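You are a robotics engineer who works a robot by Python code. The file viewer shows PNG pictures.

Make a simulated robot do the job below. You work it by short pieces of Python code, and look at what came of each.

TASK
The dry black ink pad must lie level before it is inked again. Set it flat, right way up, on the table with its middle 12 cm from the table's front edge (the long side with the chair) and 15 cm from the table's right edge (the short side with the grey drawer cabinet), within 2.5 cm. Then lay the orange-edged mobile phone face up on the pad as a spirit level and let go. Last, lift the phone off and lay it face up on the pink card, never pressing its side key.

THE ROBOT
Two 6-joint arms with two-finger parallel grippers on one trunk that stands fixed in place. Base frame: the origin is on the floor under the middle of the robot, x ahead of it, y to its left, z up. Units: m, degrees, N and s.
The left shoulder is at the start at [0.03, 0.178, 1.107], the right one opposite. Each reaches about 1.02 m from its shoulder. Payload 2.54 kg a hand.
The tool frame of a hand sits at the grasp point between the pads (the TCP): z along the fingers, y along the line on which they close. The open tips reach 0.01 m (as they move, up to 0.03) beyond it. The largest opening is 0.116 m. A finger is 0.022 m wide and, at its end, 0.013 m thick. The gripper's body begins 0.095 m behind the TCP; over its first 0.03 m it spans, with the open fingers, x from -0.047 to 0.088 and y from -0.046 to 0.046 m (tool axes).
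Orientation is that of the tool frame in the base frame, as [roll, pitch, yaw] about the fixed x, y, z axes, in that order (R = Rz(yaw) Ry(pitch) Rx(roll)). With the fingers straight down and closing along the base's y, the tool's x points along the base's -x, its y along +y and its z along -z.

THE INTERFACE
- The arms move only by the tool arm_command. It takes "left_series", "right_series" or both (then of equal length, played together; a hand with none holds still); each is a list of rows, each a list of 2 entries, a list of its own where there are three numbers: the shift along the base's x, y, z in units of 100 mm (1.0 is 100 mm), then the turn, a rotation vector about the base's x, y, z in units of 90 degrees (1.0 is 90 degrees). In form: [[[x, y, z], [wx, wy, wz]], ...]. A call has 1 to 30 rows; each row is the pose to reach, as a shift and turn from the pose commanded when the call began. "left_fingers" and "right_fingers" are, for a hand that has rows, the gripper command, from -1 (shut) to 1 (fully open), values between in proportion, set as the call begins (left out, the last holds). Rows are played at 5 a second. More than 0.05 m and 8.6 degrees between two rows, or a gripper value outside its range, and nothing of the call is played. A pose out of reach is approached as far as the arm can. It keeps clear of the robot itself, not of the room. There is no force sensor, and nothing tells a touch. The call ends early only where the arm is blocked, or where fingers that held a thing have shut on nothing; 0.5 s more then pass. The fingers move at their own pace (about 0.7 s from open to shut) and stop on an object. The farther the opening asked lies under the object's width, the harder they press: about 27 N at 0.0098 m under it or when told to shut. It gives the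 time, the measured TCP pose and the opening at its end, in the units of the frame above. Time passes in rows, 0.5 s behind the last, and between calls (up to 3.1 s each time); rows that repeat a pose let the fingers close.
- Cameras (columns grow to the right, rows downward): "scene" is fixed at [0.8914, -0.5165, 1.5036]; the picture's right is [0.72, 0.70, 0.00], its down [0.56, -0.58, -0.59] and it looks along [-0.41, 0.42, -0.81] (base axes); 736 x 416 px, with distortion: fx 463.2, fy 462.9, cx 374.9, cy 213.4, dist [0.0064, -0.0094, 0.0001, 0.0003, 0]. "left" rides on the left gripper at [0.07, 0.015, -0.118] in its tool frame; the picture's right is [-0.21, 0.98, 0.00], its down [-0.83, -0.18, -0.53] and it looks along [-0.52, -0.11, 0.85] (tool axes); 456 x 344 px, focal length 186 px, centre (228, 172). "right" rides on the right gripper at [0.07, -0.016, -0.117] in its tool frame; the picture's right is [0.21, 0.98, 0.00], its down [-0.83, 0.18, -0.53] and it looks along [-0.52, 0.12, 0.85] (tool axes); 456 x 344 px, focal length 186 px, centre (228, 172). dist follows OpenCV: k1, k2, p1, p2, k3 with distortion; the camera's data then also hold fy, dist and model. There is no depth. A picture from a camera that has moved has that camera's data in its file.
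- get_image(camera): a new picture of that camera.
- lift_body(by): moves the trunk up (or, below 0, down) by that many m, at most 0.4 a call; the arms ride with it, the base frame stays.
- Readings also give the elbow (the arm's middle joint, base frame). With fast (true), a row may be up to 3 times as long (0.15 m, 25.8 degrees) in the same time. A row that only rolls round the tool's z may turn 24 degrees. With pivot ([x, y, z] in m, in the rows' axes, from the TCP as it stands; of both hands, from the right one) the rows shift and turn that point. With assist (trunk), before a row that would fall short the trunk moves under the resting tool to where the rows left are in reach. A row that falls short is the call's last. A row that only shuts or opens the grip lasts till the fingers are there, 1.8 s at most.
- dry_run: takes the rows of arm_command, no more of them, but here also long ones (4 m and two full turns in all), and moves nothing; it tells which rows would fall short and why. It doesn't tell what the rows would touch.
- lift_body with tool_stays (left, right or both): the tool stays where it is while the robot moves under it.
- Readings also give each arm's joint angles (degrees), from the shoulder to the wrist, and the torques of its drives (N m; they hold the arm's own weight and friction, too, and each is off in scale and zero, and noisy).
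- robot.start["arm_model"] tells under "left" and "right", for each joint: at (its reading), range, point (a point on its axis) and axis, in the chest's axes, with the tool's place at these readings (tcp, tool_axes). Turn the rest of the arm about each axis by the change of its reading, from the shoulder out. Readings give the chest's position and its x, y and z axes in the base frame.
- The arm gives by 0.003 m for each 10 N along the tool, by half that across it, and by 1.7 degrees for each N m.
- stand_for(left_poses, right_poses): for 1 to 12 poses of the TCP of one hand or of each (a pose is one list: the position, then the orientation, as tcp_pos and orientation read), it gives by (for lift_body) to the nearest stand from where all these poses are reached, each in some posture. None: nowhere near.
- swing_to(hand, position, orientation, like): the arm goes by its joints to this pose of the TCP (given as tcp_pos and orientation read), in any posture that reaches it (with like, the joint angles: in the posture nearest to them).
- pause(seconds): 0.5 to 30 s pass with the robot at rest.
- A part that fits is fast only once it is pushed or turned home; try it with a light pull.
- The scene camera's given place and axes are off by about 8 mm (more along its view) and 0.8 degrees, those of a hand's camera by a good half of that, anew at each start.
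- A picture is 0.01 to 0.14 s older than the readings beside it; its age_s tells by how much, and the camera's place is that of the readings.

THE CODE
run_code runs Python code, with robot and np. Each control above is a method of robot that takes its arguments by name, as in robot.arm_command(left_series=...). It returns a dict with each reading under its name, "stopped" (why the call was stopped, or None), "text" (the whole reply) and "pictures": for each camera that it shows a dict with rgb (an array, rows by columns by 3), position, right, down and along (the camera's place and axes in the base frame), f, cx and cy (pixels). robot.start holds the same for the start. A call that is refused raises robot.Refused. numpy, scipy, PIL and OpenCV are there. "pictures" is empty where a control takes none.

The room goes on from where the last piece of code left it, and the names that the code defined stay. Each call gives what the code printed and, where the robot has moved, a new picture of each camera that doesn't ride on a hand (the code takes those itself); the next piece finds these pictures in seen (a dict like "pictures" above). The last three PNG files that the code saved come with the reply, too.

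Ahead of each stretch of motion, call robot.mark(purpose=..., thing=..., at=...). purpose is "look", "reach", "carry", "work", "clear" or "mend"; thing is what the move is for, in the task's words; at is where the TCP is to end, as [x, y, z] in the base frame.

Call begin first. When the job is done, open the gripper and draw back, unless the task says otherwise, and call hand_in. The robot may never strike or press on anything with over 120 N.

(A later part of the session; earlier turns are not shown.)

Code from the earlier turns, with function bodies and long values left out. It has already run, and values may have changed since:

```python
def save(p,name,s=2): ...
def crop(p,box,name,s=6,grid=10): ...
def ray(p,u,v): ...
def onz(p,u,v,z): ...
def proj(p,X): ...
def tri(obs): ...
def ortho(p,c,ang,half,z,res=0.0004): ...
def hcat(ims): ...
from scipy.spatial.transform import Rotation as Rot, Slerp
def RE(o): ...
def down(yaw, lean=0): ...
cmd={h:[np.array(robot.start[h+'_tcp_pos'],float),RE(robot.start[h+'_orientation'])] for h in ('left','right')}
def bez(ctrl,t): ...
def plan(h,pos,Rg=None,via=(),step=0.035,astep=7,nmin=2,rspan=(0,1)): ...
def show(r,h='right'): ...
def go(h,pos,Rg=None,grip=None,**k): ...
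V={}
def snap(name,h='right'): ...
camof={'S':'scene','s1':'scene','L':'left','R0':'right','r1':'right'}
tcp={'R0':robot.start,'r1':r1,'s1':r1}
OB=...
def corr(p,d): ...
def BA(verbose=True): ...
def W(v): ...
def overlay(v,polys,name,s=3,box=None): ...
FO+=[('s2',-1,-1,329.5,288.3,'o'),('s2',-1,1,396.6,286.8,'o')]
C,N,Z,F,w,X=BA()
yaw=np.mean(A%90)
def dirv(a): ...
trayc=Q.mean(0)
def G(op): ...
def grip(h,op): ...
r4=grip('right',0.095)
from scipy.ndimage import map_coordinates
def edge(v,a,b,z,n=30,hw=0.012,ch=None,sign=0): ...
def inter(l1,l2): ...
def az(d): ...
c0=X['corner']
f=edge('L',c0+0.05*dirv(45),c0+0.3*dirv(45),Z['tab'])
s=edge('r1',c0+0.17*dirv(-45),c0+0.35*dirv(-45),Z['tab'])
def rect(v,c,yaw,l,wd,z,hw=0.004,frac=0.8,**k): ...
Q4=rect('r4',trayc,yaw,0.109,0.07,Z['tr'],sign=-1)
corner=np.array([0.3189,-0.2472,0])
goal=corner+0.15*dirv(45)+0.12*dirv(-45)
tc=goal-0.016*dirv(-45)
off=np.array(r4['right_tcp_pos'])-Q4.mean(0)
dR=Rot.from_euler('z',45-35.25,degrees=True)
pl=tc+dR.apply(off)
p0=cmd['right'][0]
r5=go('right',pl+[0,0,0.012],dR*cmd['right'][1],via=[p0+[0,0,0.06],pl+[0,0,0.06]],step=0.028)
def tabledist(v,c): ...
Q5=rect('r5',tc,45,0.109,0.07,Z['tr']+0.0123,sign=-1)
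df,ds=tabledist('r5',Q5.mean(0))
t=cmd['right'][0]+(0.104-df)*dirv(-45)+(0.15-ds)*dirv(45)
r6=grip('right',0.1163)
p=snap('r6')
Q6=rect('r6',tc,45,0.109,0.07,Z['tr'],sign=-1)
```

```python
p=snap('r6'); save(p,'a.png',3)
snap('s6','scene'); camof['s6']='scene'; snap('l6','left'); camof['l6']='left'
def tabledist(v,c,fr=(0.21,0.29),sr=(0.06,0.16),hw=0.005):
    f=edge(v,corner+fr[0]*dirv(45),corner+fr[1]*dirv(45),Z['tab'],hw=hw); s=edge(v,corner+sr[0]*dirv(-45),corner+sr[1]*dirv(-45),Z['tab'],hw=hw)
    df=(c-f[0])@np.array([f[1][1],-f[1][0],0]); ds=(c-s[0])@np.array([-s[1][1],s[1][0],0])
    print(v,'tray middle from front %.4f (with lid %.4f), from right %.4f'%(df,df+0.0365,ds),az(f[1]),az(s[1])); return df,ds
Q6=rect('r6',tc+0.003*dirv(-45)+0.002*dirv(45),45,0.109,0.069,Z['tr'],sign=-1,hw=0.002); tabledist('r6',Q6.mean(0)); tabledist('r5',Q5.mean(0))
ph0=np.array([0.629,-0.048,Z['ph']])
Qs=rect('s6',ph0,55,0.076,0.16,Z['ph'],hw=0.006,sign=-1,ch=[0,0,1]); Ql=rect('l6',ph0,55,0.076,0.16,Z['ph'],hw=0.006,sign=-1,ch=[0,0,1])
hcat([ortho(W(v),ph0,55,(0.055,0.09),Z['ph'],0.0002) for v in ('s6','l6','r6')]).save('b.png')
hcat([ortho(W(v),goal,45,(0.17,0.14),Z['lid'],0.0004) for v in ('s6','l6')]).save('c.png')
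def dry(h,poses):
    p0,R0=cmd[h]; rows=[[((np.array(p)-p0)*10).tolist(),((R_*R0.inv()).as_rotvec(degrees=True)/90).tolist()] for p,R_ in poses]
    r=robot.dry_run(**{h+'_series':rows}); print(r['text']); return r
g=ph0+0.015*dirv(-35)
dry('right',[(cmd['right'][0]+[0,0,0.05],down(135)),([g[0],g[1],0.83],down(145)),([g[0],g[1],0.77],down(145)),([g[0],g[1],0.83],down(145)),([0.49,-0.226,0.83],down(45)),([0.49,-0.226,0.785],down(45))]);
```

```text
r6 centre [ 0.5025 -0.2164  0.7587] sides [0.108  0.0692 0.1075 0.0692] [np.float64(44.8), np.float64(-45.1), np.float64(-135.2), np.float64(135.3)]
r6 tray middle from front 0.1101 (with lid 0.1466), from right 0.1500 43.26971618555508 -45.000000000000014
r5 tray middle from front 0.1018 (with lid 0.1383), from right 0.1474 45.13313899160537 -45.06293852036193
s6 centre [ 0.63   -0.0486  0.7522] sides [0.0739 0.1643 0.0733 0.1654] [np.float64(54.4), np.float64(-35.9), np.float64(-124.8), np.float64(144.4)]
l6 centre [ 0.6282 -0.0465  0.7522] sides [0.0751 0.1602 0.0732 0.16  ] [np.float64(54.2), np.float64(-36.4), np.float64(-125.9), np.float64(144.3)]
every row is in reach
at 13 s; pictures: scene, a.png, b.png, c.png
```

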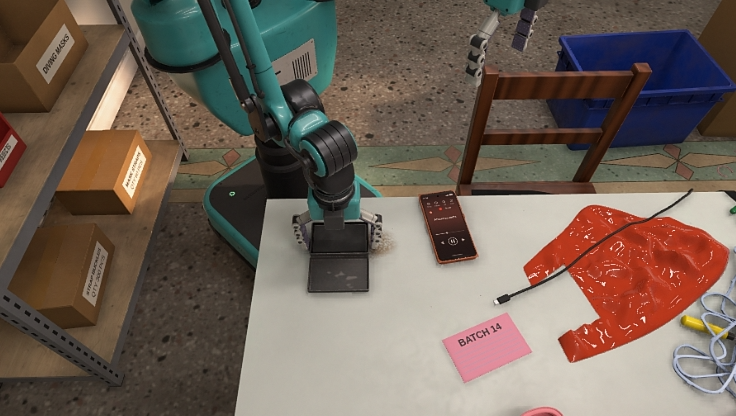

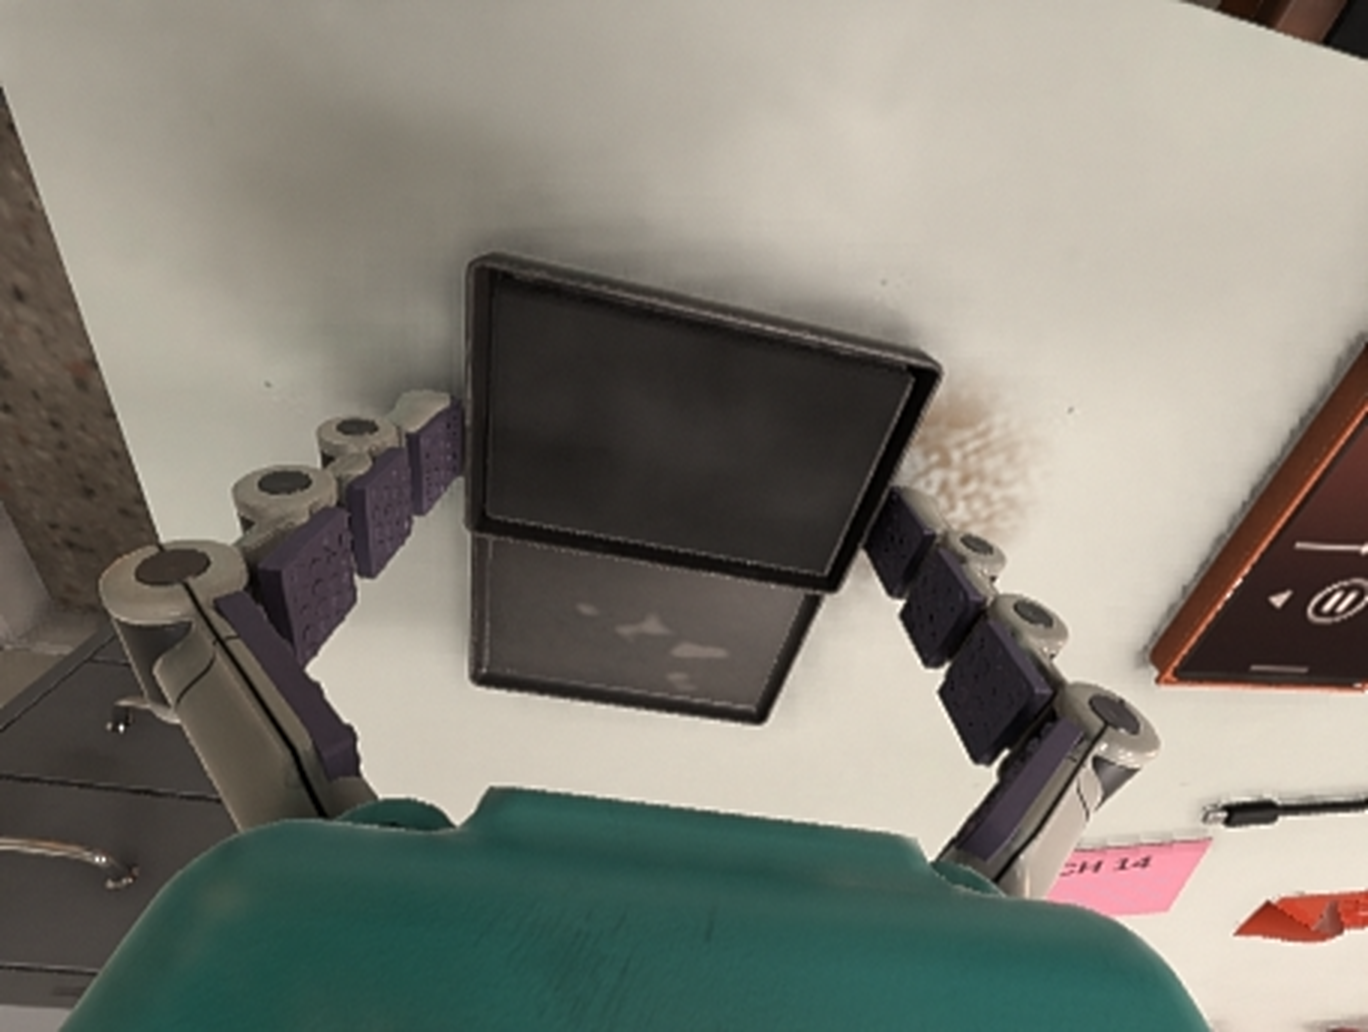

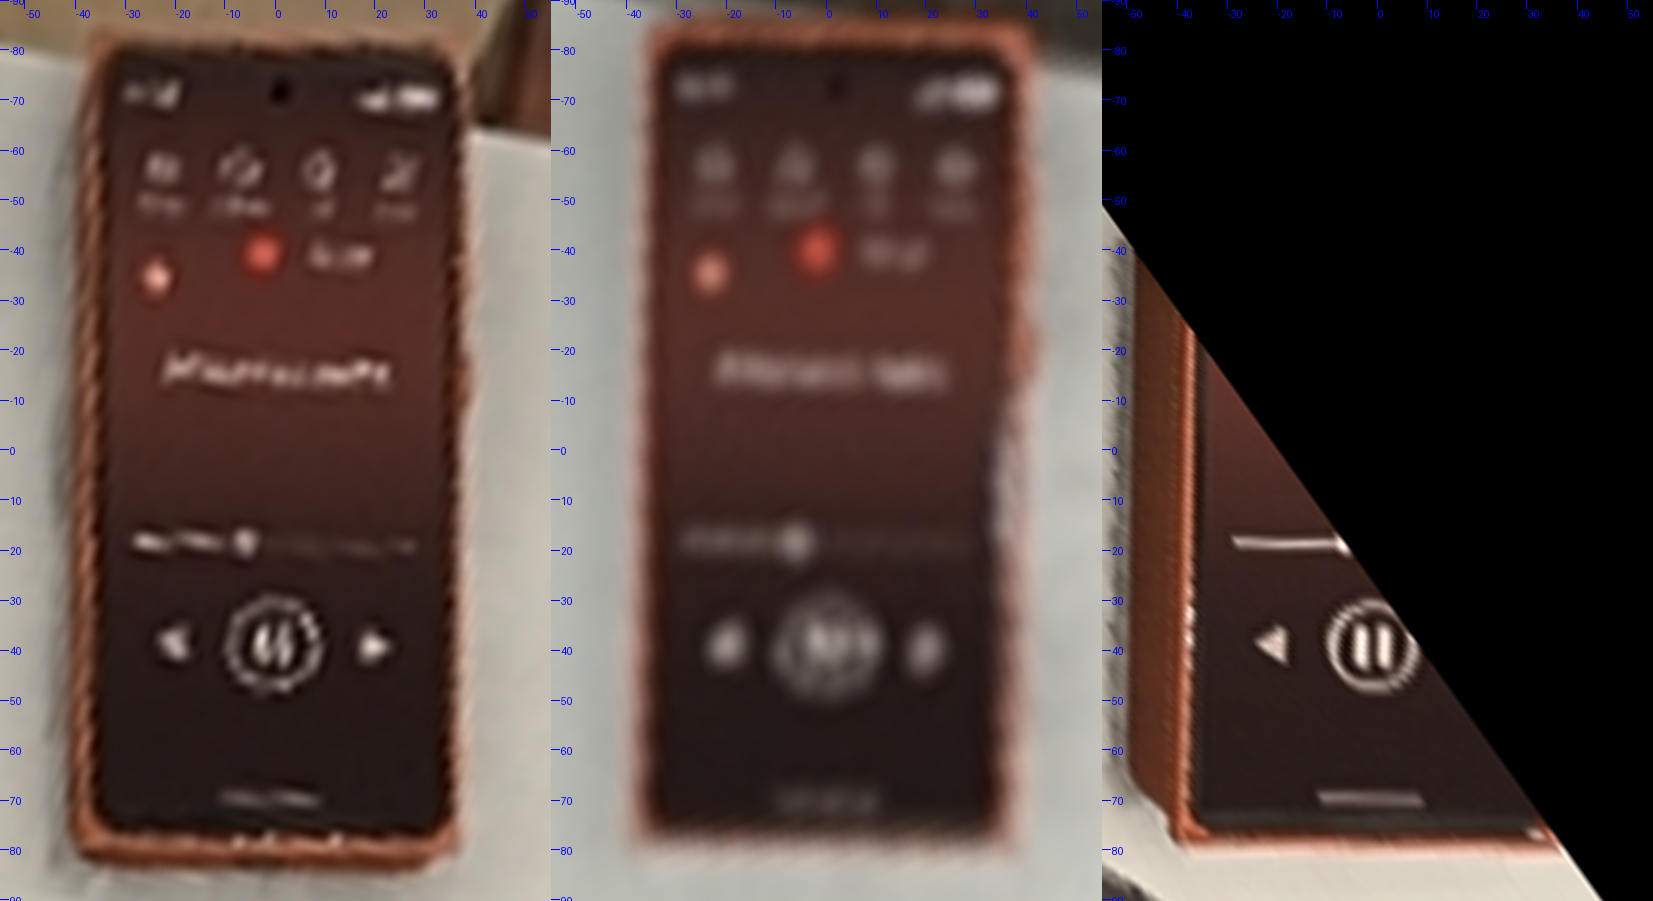

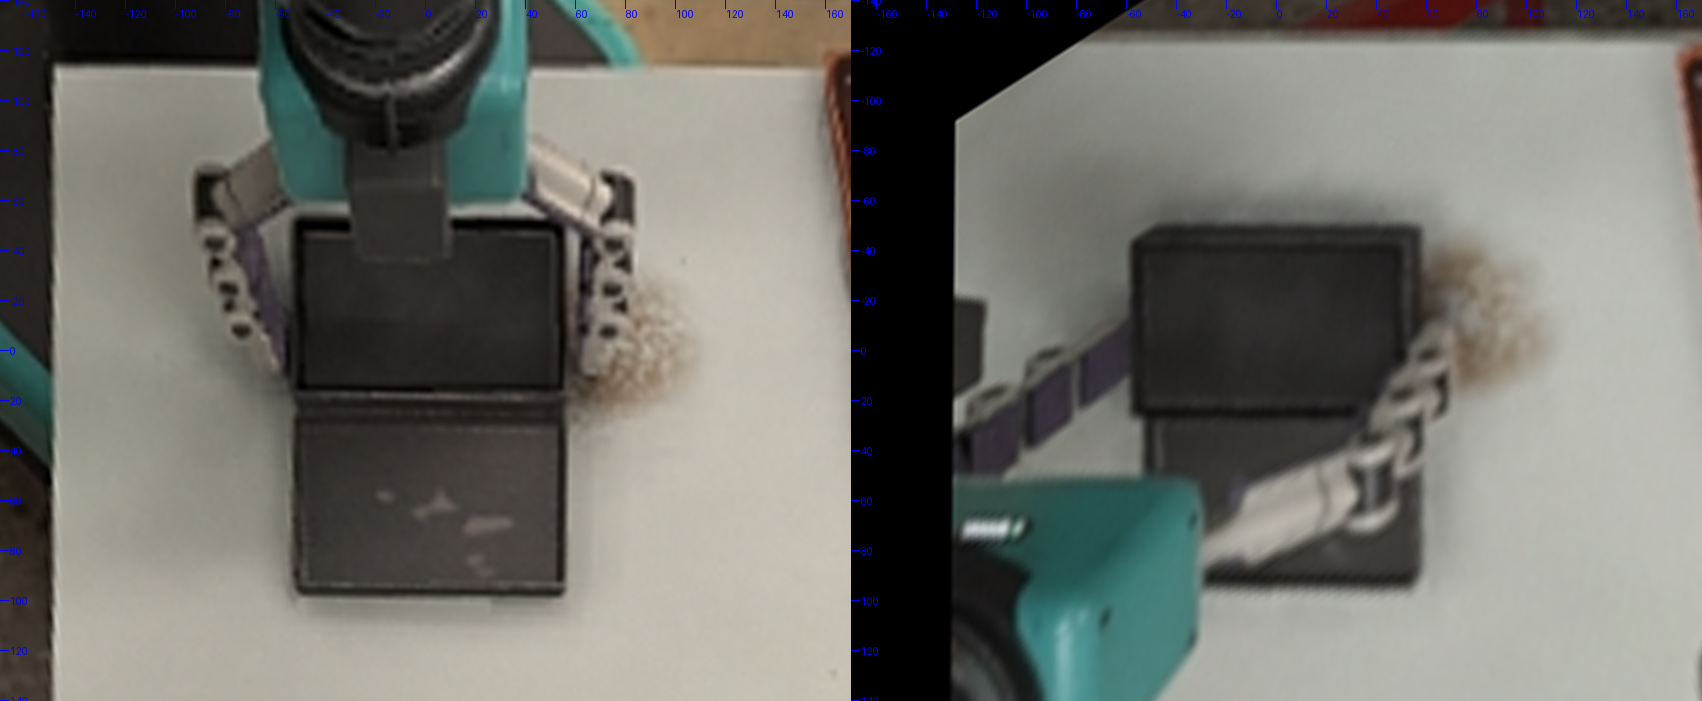

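```python
t=cmd['right'][0]-0.0058*dirv(-45); t[2]=0.7680
robot.mark(purpose='carry',thing='black ink pad',at=t.tolist())
grip('right',0.095)
r=go('right',t,step=0.004)
robot.mark(purpose='clear',thing='black ink pad',at=t.tolist())
r7=grip('right',0.1163)
p=snap('r7'); tcp['r7']=r7; camof['r7']='right'
c=Q6.mean(0)+np.array(r7['right_tcp_pos'])-np.array(r6['right_tcp_pos'])
Q7=rect('r7',c,45,0.109,0.069,Z['tr'],sign=-1,hw=0.002); d=Q7.mean(0)-corner; print(d@dirv(45),d@dirv(-45))
save(p,'a.png',2)
```

```text
t 13.7 stopped None pos [0.5113, -0.2232, 0.7676] ori [-179.9, 0.1, 134.9] open 0.1096 
 q [5.3, 51.6, 0.0, 161.7, 0.0, 89.7, 39.8] tau [-0.36, -20.84, -0.65, -6.12, 0.1, -0.27, 0.22] chest [0.0033, -0.0005, 1.1049] cmd [ 0.5117 -0.2235  0.7662]
2 rows
t 14.7 stopped None pos [0.5067, -0.2201, 0.7684] ori [-180.0, 0.0, 134.9] open 0.1096 
 q [4.9, 51.1, 0.0, 162.3, 0.0, 89.7, 40.2] tau [-0.74, -21.57, -0.54, -6.36, 0.03, -0.08, 0.34] chest [0.0034, -0.0005, 1.1049] cmd [ 0.5076 -0.2193  0.768 ]
t 15.3 stopped None pos [0.5072, -0.2177, 0.7696] ori [-179.9, -0.1, 134.9] open 0.1158 
 q [4.9, 51.1, 0.0, 162.2, 0.0, 89.8, 40.3] tau [-0.41, -20.71, -0.59, -6.1, 0.02, -0.15, 0.3] chest [0.0033, -0.0004, 1.1049] cmd [ 0.5076 -0.2193  0.768 ]
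r7 centre [ 0.4992 -0.2127  0.7587] sides [0.1086 0.0694 0.1064 0.0699] [np.float64(44.8), np.float64(-45.0), np.float64(-135.0), np.float64(136.7)]
0.15187498927603973 0.10310232760302476
at 15 s; pictures: scene, a.png
```

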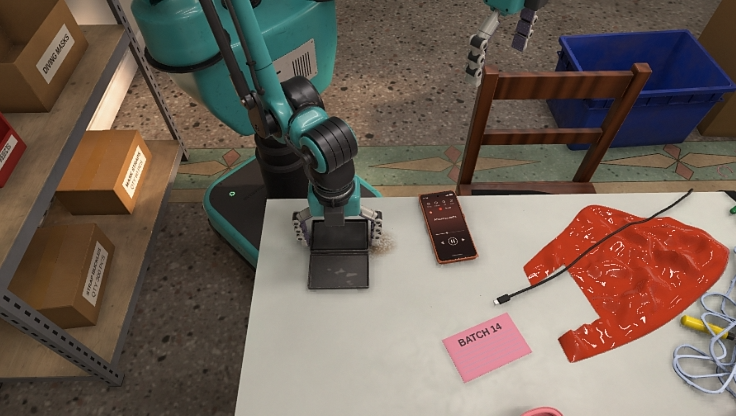

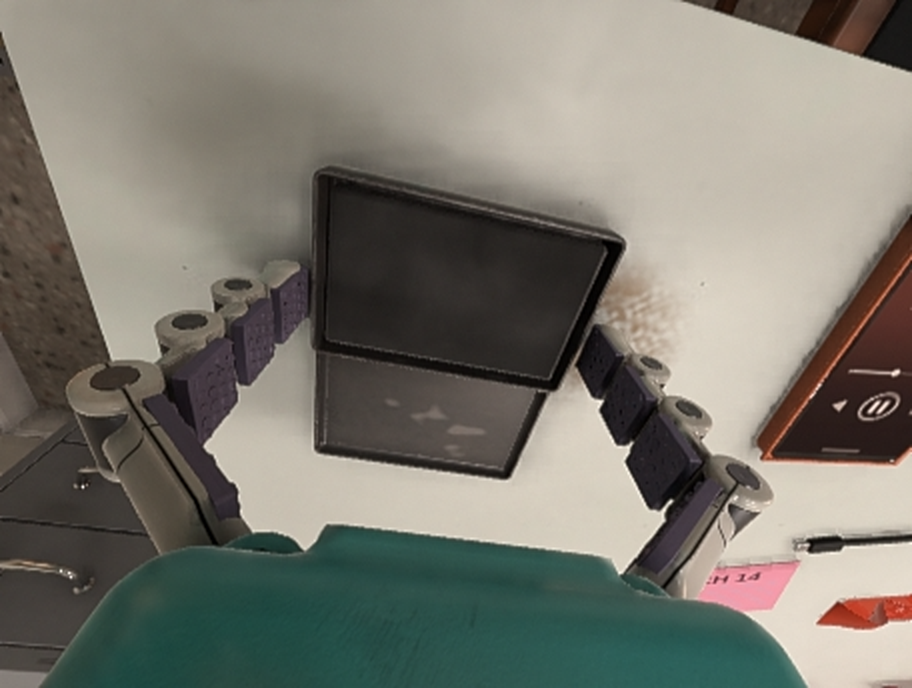

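```python
for dy in [0.0,0.015,0.03,0.06]:
    print(dy); dry('right',[(cmd['right'][0]+[0,0,0.04],down(135)),([g[0],g[1]+dy,0.815],down(145))])
cardc=np.mean([X[k] for k in ['cardTL','cardTR','cardBL','cardBR']],0); print(cardc)
for yw,ln in [(45,20),(45,25),(45,30),(55,25),(55,30),(60,30),(67,30),(30,20),(30,25)]:
    t=cardc-0.015*dirv(yw); t[2]=0.748; R_=down(yw,ln); t=t-R_.apply([0,0,0.027])
    print(yw,ln,t,robot.stand_for(right_poses=[list(t)+list(R_.as_euler('xyz',degrees=True))])['text'])
    dry('right',[([0.49,-0.226,0.82],down(45,ln)),(t+[0,0,0.03],R_),(t,R_)])
```

```text
0.0
every row is in reach
0.015
every row is in reach
0.03
every row is in reach
0.06
right hand would fall short: row 2 (row 2: the arm would meet the other arm; short by 0.038 m and 2.0 degrees; the last pose is in reach with the trunk moved by -0.1 m; with assist the robot looks for a place from which the rows are in reach)
[ 0.8264 -0.1897  0.7441]
45 20 [ 0.8092 -0.2069  0.7734] by: -0.1
every row is in reach
45 25 [ 0.8077 -0.2084  0.7725] by: -0.1
right hand would fall short: row 1 (row 1: joint 3 at its end (1 is at the shoulder); short by 0.004 m and 7.0 degrees; another posture of the arm reaches the last pose; with assist the robot looks for a place from which the rows are in reach)
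45 30 [ 0.8062 -0.2099  0.7714] by: -0.1
right hand would fall short: row 1 (row 1: joint 3 at its end (1 is at the shoulder); short by 0.013 m and 22.0 degrees; another posture of the arm reaches the last pose; with assist the robot looks for a place from which the rows are in reach)
55 25 [ 0.8112 -0.2114  0.7725] by: -0.1
right hand would fall short: row 1 (row 1: joint 3 at its end (1 is at the shoulder); short by 0.004 m and 7.0 degrees; another posture of the arm reaches the last pose; with assist the robot looks for a place from which the rows are in reach)
55 30 [ 0.81   -0.2131  0.7714] by: -0.1
right hand would fall short: row 1 (row 1: joint 3 at its end (1 is at the shoulder); short by 0.013 m and 22.0 degrees; another posture of the arm reaches the last pose; with assist the robot looks for a place from which the rows are in reach)
60 30 [ 0.8121 -0.2144  0.7714] by: -0.1
right hand would fall short: row 1 (row 1: joint 3 at its end (1 is at the shoulder); short by 0.013 m and 22.0 degrees; another posture of the arm reaches the last pose; with assist the robot looks for a place from which the rows are in reach)
67 30 [ 0.8152 -0.216   0.7714] by: None
right hand would fall short: row 1, 3 (row 1: joint 3 at its end (1 is at the shoulder); short by 0.013 m and 22.0 degrees; the last pose is in reach with the trunk moved by -0.05 m; with assist the robot looks for a place from which the rows are in reach)
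30 20 [ 0.8054 -0.2019  0.7734] by: -0.1
every row is in reach
30 25 [ 0.8035 -0.2029  0.7725] by: -0.1
right hand would fall short: row 1 (row 1: joint 3 at its end (1 is at the shoulder); short by 0.004 m and 7.0 degrees; another posture of the arm reaches the last pose; with assist the robot looks for a place from which the rows are in reach)
at 15 s; pictures: scene
```

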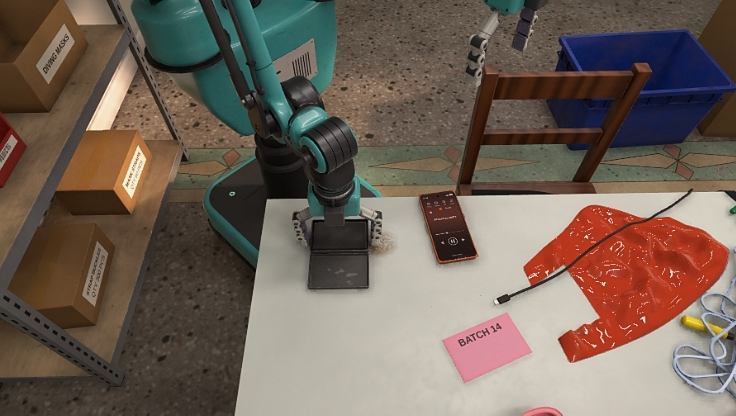

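```python
padc=Q7.mean(0)
t=cmd['right'][0]+[0,0,0.024]
robot.mark(purpose='clear',thing='black ink pad',at=t.tolist())
go('right',t,step=0.015)
g=ph0+0.016*dirv(-35.6)
robot.mark(purpose='reach',thing='orange-edged mobile phone',at=[g[0],g[1],0.775])
r8=go('right',[g[0],g[1],0.803],down(144.4),via=[t+[0.01,0.01,0.035],[g[0]-0.01,g[1]-0.01,0.825]],grip=G(0.092),step=0.035)
tcp['r8']=r8; camof['r8']='right'; tcp['s8']=r8
save(snap('r8'),'a.png',3)
```

```text
2 rows
t 16.2 stopped None pos [0.506, -0.2187, 0.7941] ori [-179.9, -0.1, 134.9] open 0.1158 
 q [4.9, 47.3, 0.0, 159.3, 0.0, 89.8, 40.2] tau [-0.3, -20.83, -0.55, -6.95, 0.01, -0.21, 0.28] chest [0.0032, -0.0004, 1.1049] cmd [ 0.5076 -0.2193  0.792 ]
9 rows
t 18.9 stopped None pos [0.6395, -0.0572, 0.8037] ori [-179.9, 0.4, 144.5] open 0.0921 
 q [-11.4, 57.8, 0.0, 138.0, -0.3, 89.6, 46.9] tau [0.01, -26.72, -0.44, -9.94, 0.01, -0.21, 0.29] chest [0.0036, 0.0009, 1.1056] cmd [ 0.642  -0.0573  0.803 ]
at 19 s; pictures: scene, a.png
```

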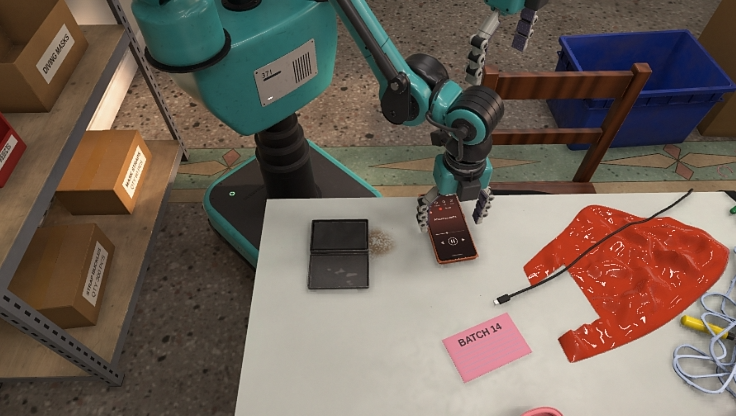

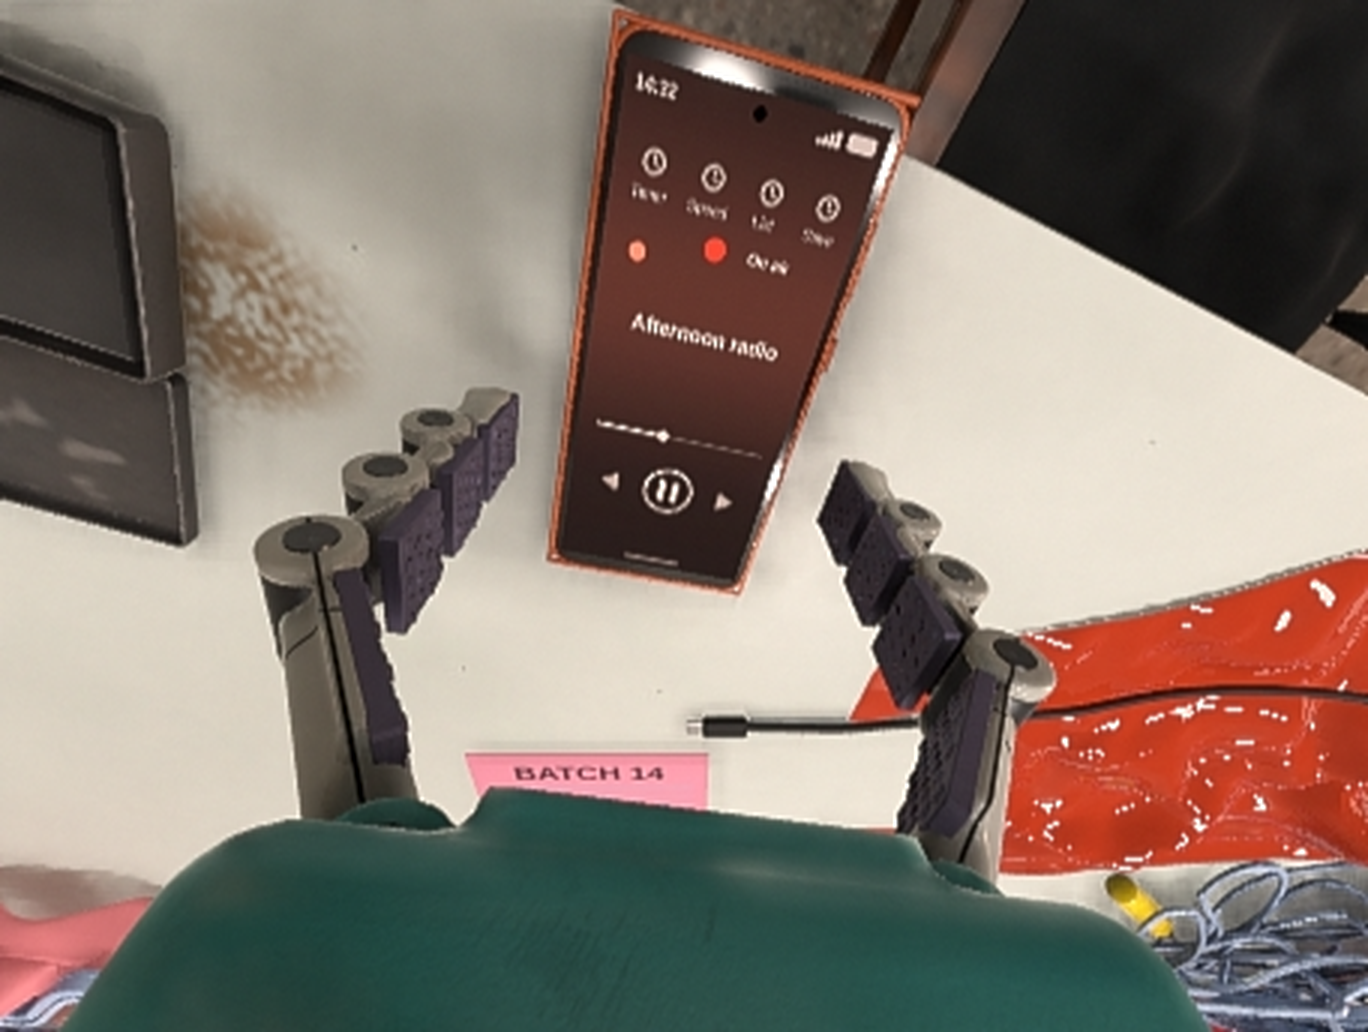

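```python
snap('r8'); snap('s8','scene'); camof['s8']='scene'
crop(V['r8'],(75,70,360,250),'a.png',6)
crop(V['s8'],(405,180,505,270),'b.png',10)
ortho(W('r8'),ph0,54.4,(0.06,0.09),Z['ph'],0.00015).save('c.png')
Q8=rect('r8',ph0,54.4,0.074,0.16,Z['ph'],hw=0.004,sign=-1,ch=[-1,0,1])
```

```text
r8 centre [ 0.6288 -0.0475  0.7522] sides [0.0762 0.1637 0.0772 0.1633] [np.float64(54.4), np.float64(-36.0), np.float64(-125.9), np.float64(143.7)]
at 19 s; pictures: a.png, b.png, c.png
```

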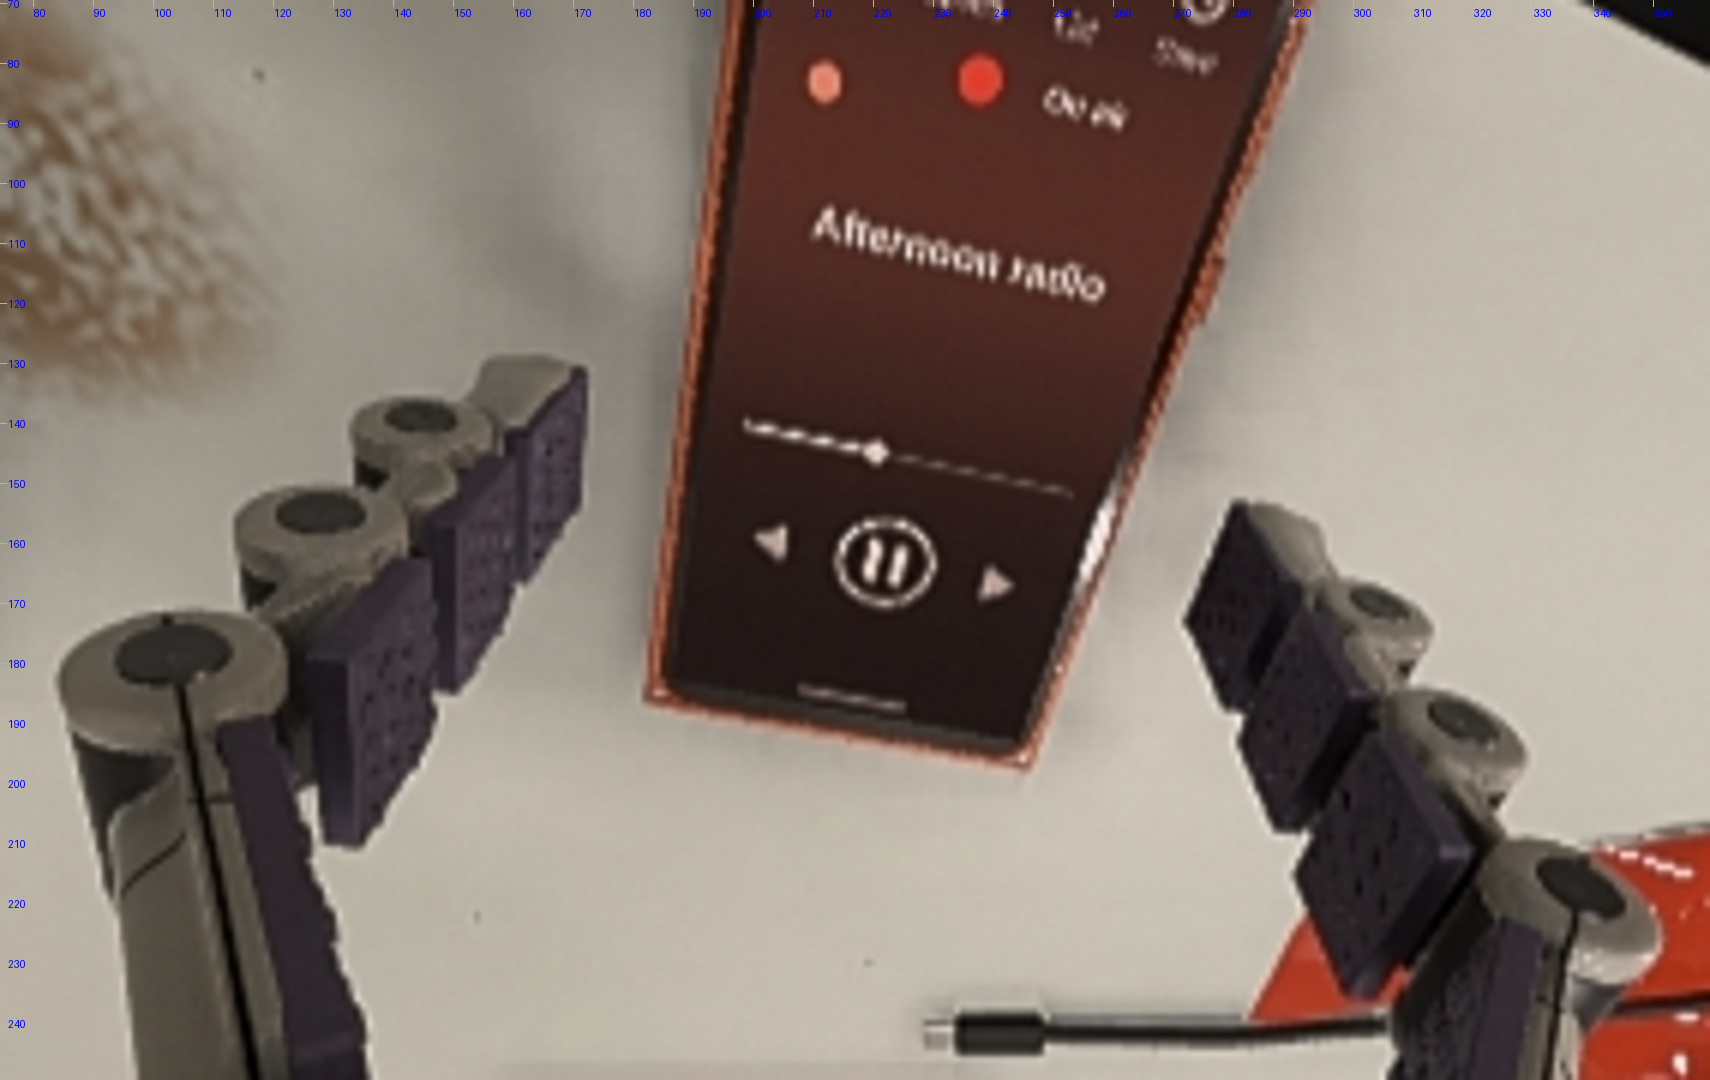

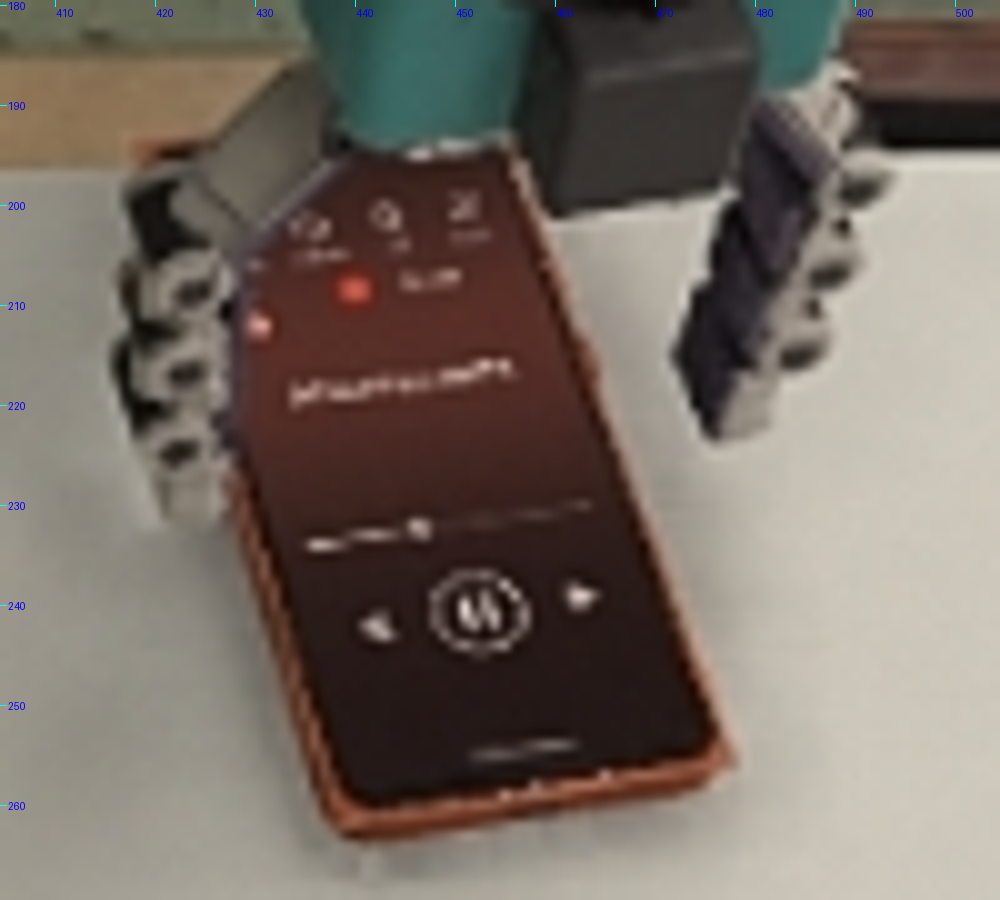

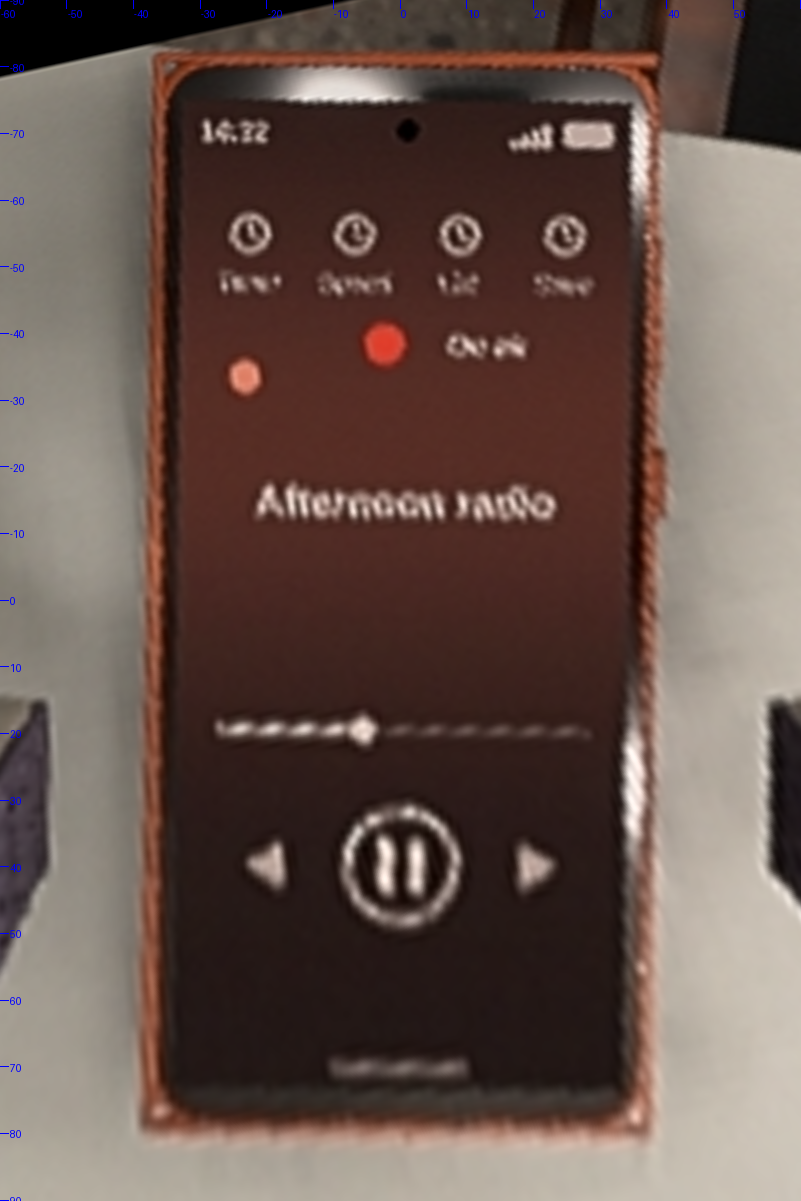

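```python
for k,uv in {'play':(222,163),'knob':(220.5,144.6),'prev':(203.3,159.7),'next':(240.3,166.5),'bar':(216.5,185.6),'red':(237.8,82.7),'dot1':(219.3,229.8),'dot2':(117.7,81.8),'cardTL':(155,250.7),'cardTR':(235.7,251)}.items(): OB[k][1]['r8']=uv
OB['dot2'][1]['r5']=(347.8,136); OB['dot2'][1]['r6']=(356.5,136)
OB['dot3']=('tab',{'S':(430.8,306),'r8':(154,222)})
OB['dot4']=('tab',{'S':(360,220.5),'r5':(290.1,97.4),'r6':(294.2,93.5)})
OB['red2']=('ph',{'S':(430.4,211.9),'L':(170,112.5),'r8':(211.9,83)})
OB['play'][1]['r5']=(432,194.5); OB['knob'][1]['r5']=(439.6,178.3); OB['bar'][1]['r5']=(414.3,216.5); OB['bar'][1]['r6']=(426,222.3)
FO+=[('r8',1,-1,172.3,130.7,'m'),('r8',-1,-1,171.3,154.3,'m'),('r8',1,1,280.2,152.7,'m'),('r8',-1,1,271.7,173,'m'),('s8',-1,1,475.6,223.8,'m'),('s8',1,1,471.7,215.3,'m')]
C,N,Z,F,w,X=BA()
def intool(v,u,vv,ax,val):
    t=tcp[v]; Rt=RE(t['right_orientation']); o,d=ray(W(v),u,vv); o=Rt.inv().apply(o-np.array(t['right_tcp_pos'])); d=Rt.inv().apply(d)
    return o+d*(val-o[ax])/d[ax]
for v,l in [('r1',[(57,188.5),(371.5,237.3),(94,160.3),(342.5,204),(118.7,142),(325,181.3)]),('r5',[(73,183.7),(359,230.7),(105.3,158),(335.5,199.5),(127,140.8),(317.3,177.6)]),('r8',[(103.3,178.5),(338,217.3),(128,155),(318,189.7),(144.5,138.8),(304,169.8)])]:
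    print(v,[intool(v,*a,0,0.012) for a in l])
Q8=rect('r8',ph0,54.4,0.074,0.16,Z['ph'],hw=0.004,sign=-1,ch=[-1,0,1])
print(N['r8'])
```

```text
fing r1 1 -1 [0.5692 0.4433]
fing r1 -1 -1 [0.3503 0.2392]
fing r1 1 1 [-0.6473  0.1729]
fing r1 -1 1 [-0.4539  0.3055]
fing s1 -1 -1 [ 0.424  -0.1284]
fing s1 -1 1 [ 0.5595 -0.521 ]
fing s2 -1 -1 [-0.2372  0.1679]
fing s2 -1 1 [-0.1248  0.1733]
fing r8 1 -1 [ 0.0091 -0.2474]
fing r8 -1 -1 [-0.4309 -0.3085]
fing r8 1 1 [-0.0148 -0.3865]
fing r8 -1 1 [ 0.0979 -0.0351]
fing s8 -1 1 [-0.3042 -0.3665]
fing s8 1 1 [ 0.0584 -0.9521]
cost 42.76510186405389 {'scene': array([-0.0032,  0.0022,  0.0121,  0.0007,  0.0032,  0.008 ]), 'left': array([ 0.0002, -0.0025, -0.0008,  0.0035,  0.0031,  0.0026]), 'right': array([ 0.0015,  0.0019, -0.0019,  0.0024,  0.0017,  0.    ])} 
Z {'lf': np.float64(0.7454471823329593), 'lid': np.float64(0.7504050050825445), 'ph': np.float64(0.7523342534971137), 'tab': np.float64(0.7433627783901203), 'tr': np.float64(0.7584504752358491)} 
sd {'lf': np.float64(0.0029062963124848284), 'lid': np.float64(0.0029094709913751694), 'ph': np.float64(0.002926282413179114), 'tab': np.float64(0.002910302470177229), 'tr': np.float64(0.002878186204431097)} 
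tips {'m': np.float64(0.02539664198566904), 'o': np.float64(0.015595412167051426)} 0.010800232012314814
r1 [array([ 0.012 , -0.0723, -0.0593]), array([ 0.012 ,  0.0727, -0.059 ]), array([ 0.012 , -0.0719, -0.0351]), array([ 0.012 ,  0.0707, -0.0349]), array([ 0.012 , -0.0712, -0.0108]), array([ 0.012 ,  0.0708, -0.0108])]
r5 [array([ 0.012 , -0.0696, -0.0547]), array([ 0.012 ,  0.0677, -0.0552]), array([ 0.012 , -0.069 , -0.0308]), array([ 0.012 ,  0.0676, -0.0308]), array([ 0.012 , -0.0684, -0.0066]), array([ 0.012 ,  0.066 , -0.0067])]
r8 [array([ 0.012 , -0.0585, -0.0494]), array([ 0.012 ,  0.0588, -0.0493]), array([ 0.012 , -0.0581, -0.0257]), array([ 0.012 ,  0.0579, -0.0257]), array([ 0.012 , -0.0579, -0.0015]), array([ 0.012 ,  0.0575, -0.0016])]
r8 centre [ 0.6283 -0.0472  0.7523] sides [0.0765 0.164  0.0773 0.1637] [np.float64(54.4), np.float64(-36.0), np.float64(-125.8), np.float64(143.7)]
[-0.     -0.0004 -0.0003  0.002  -0.0002 -0.0014]
at 19 s; pictures: none, as the robot has not moved
```

```python
phc=Q8.mean(0); pyaw=144.2
g=phc-0.0115*dirv(pyaw); g[2]=0.7757
robot.mark(purpose='reach',thing='orange-edged mobile phone',at=g.tolist())
r9=go('right',g+[0.0016,0.0003,-0.0007],down(pyaw-0.1),step=0.014)
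tcp['r9']=r9; camof['r9']='right'; snap('r9')
Q9=rect('r9',phc,54.2,0.076,0.163,Z['ph'],hw=0.004,sign=-1,ch=[-1,0,1],frac=0.6) if proj(W('r9'),phc+0.087*dirv(pyaw))[0,1]>1 else None
d=np.array(r9['right_tcp_pos'])-phc; print(d@dirv(pyaw),d@dirv(pyaw-90))
overlay('r9',[Q8],'a.png',3)
```

```text
3 rows
t 20.0 stopped None pos [0.6367, -0.0538, 0.7769] ori [-179.8, 0.3, 144.0] open 0.0921 
 q [-11.7, 61.0, 0.0, 140.7, -0.3, 89.6, 47.8] tau [-0.9, -25.99, -0.32, -9.56, -0.01, -0.09, 0.32] chest [0.0036, 0.001, 1.1056] cmd [ 0.6392 -0.0536  0.775 ]
r9 centre [ 0.628  -0.0473  0.7523] sides [0.0766 0.1643 0.0772 0.1643] [np.float64(54.5), np.float64(-36.0), np.float64(-125.5), np.float64(143.8)]
-0.01072325469169363 -0.00044345778278583097
at 20 s; pictures: scene, a.png
```

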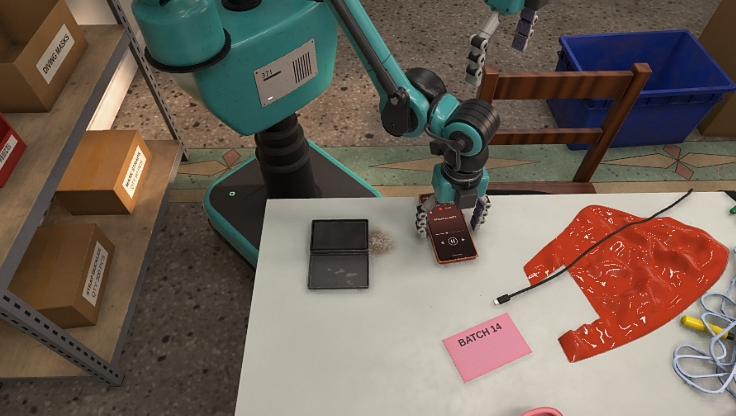

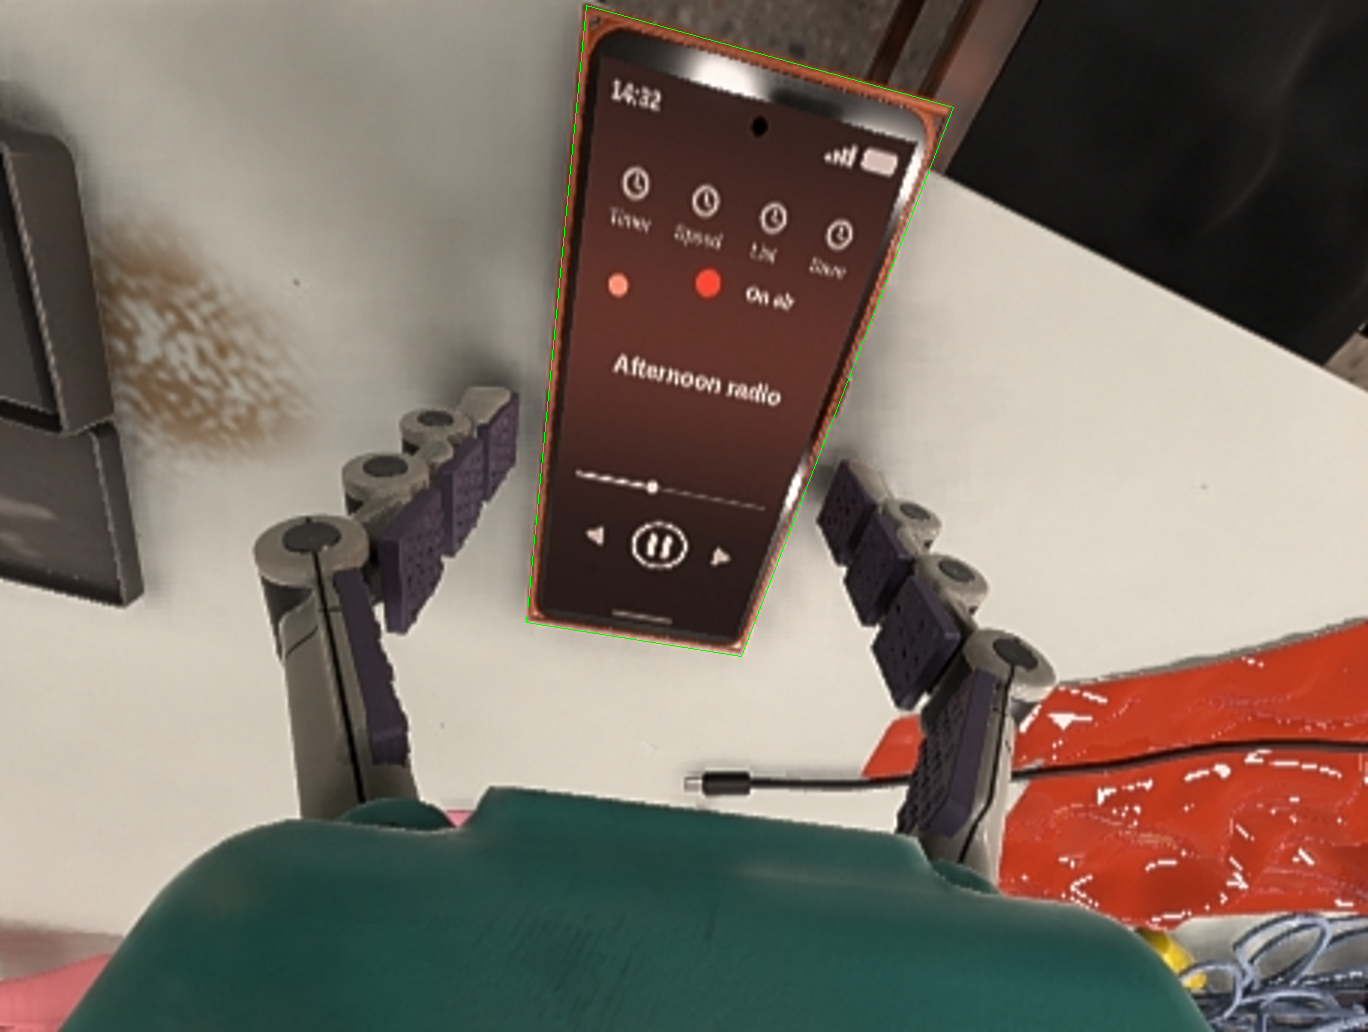

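```python
snap('r9'); Q9=rect('r9',phc,54.2,0.076,0.163,Z['ph'],hw=0.004,sign=-1,ch=[-1,0,1],frac=0.6); assert np.linalg.norm(Q9.mean(0)-phc)<0.002
r10=go('right',cmd['right'][0]+[0,0,-0.0008],grip=G(0.06),nmin=2)
tcp['r10']=r10; camof['r10']='right'; snap('r10')
crop(V['r10'],(75,70,360,250),'a.png',6)
```

```text
r9 centre [ 0.628  -0.0473  0.7523] sides [0.0767 0.1643 0.0771 0.1642] [np.float64(54.4), np.float64(-36.0), np.float64(-125.6), np.float64(143.8)]
2 rows
t 20.8 stopped None pos [0.638, -0.0548, 0.7768] ori [-179.8, 0.3, 143.9] open 0.0772 
 q [-11.7, 61.1, 0.0, 140.8, -0.3, 89.7, 47.8] tau [-0.56, -25.55, -0.46, -9.7, 0.1, 0.18, 0.24] chest [0.0035, 0.001, 1.1056] cmd [ 0.6392 -0.0536  0.7742]
at 21 s; pictures: scene, a.png
```

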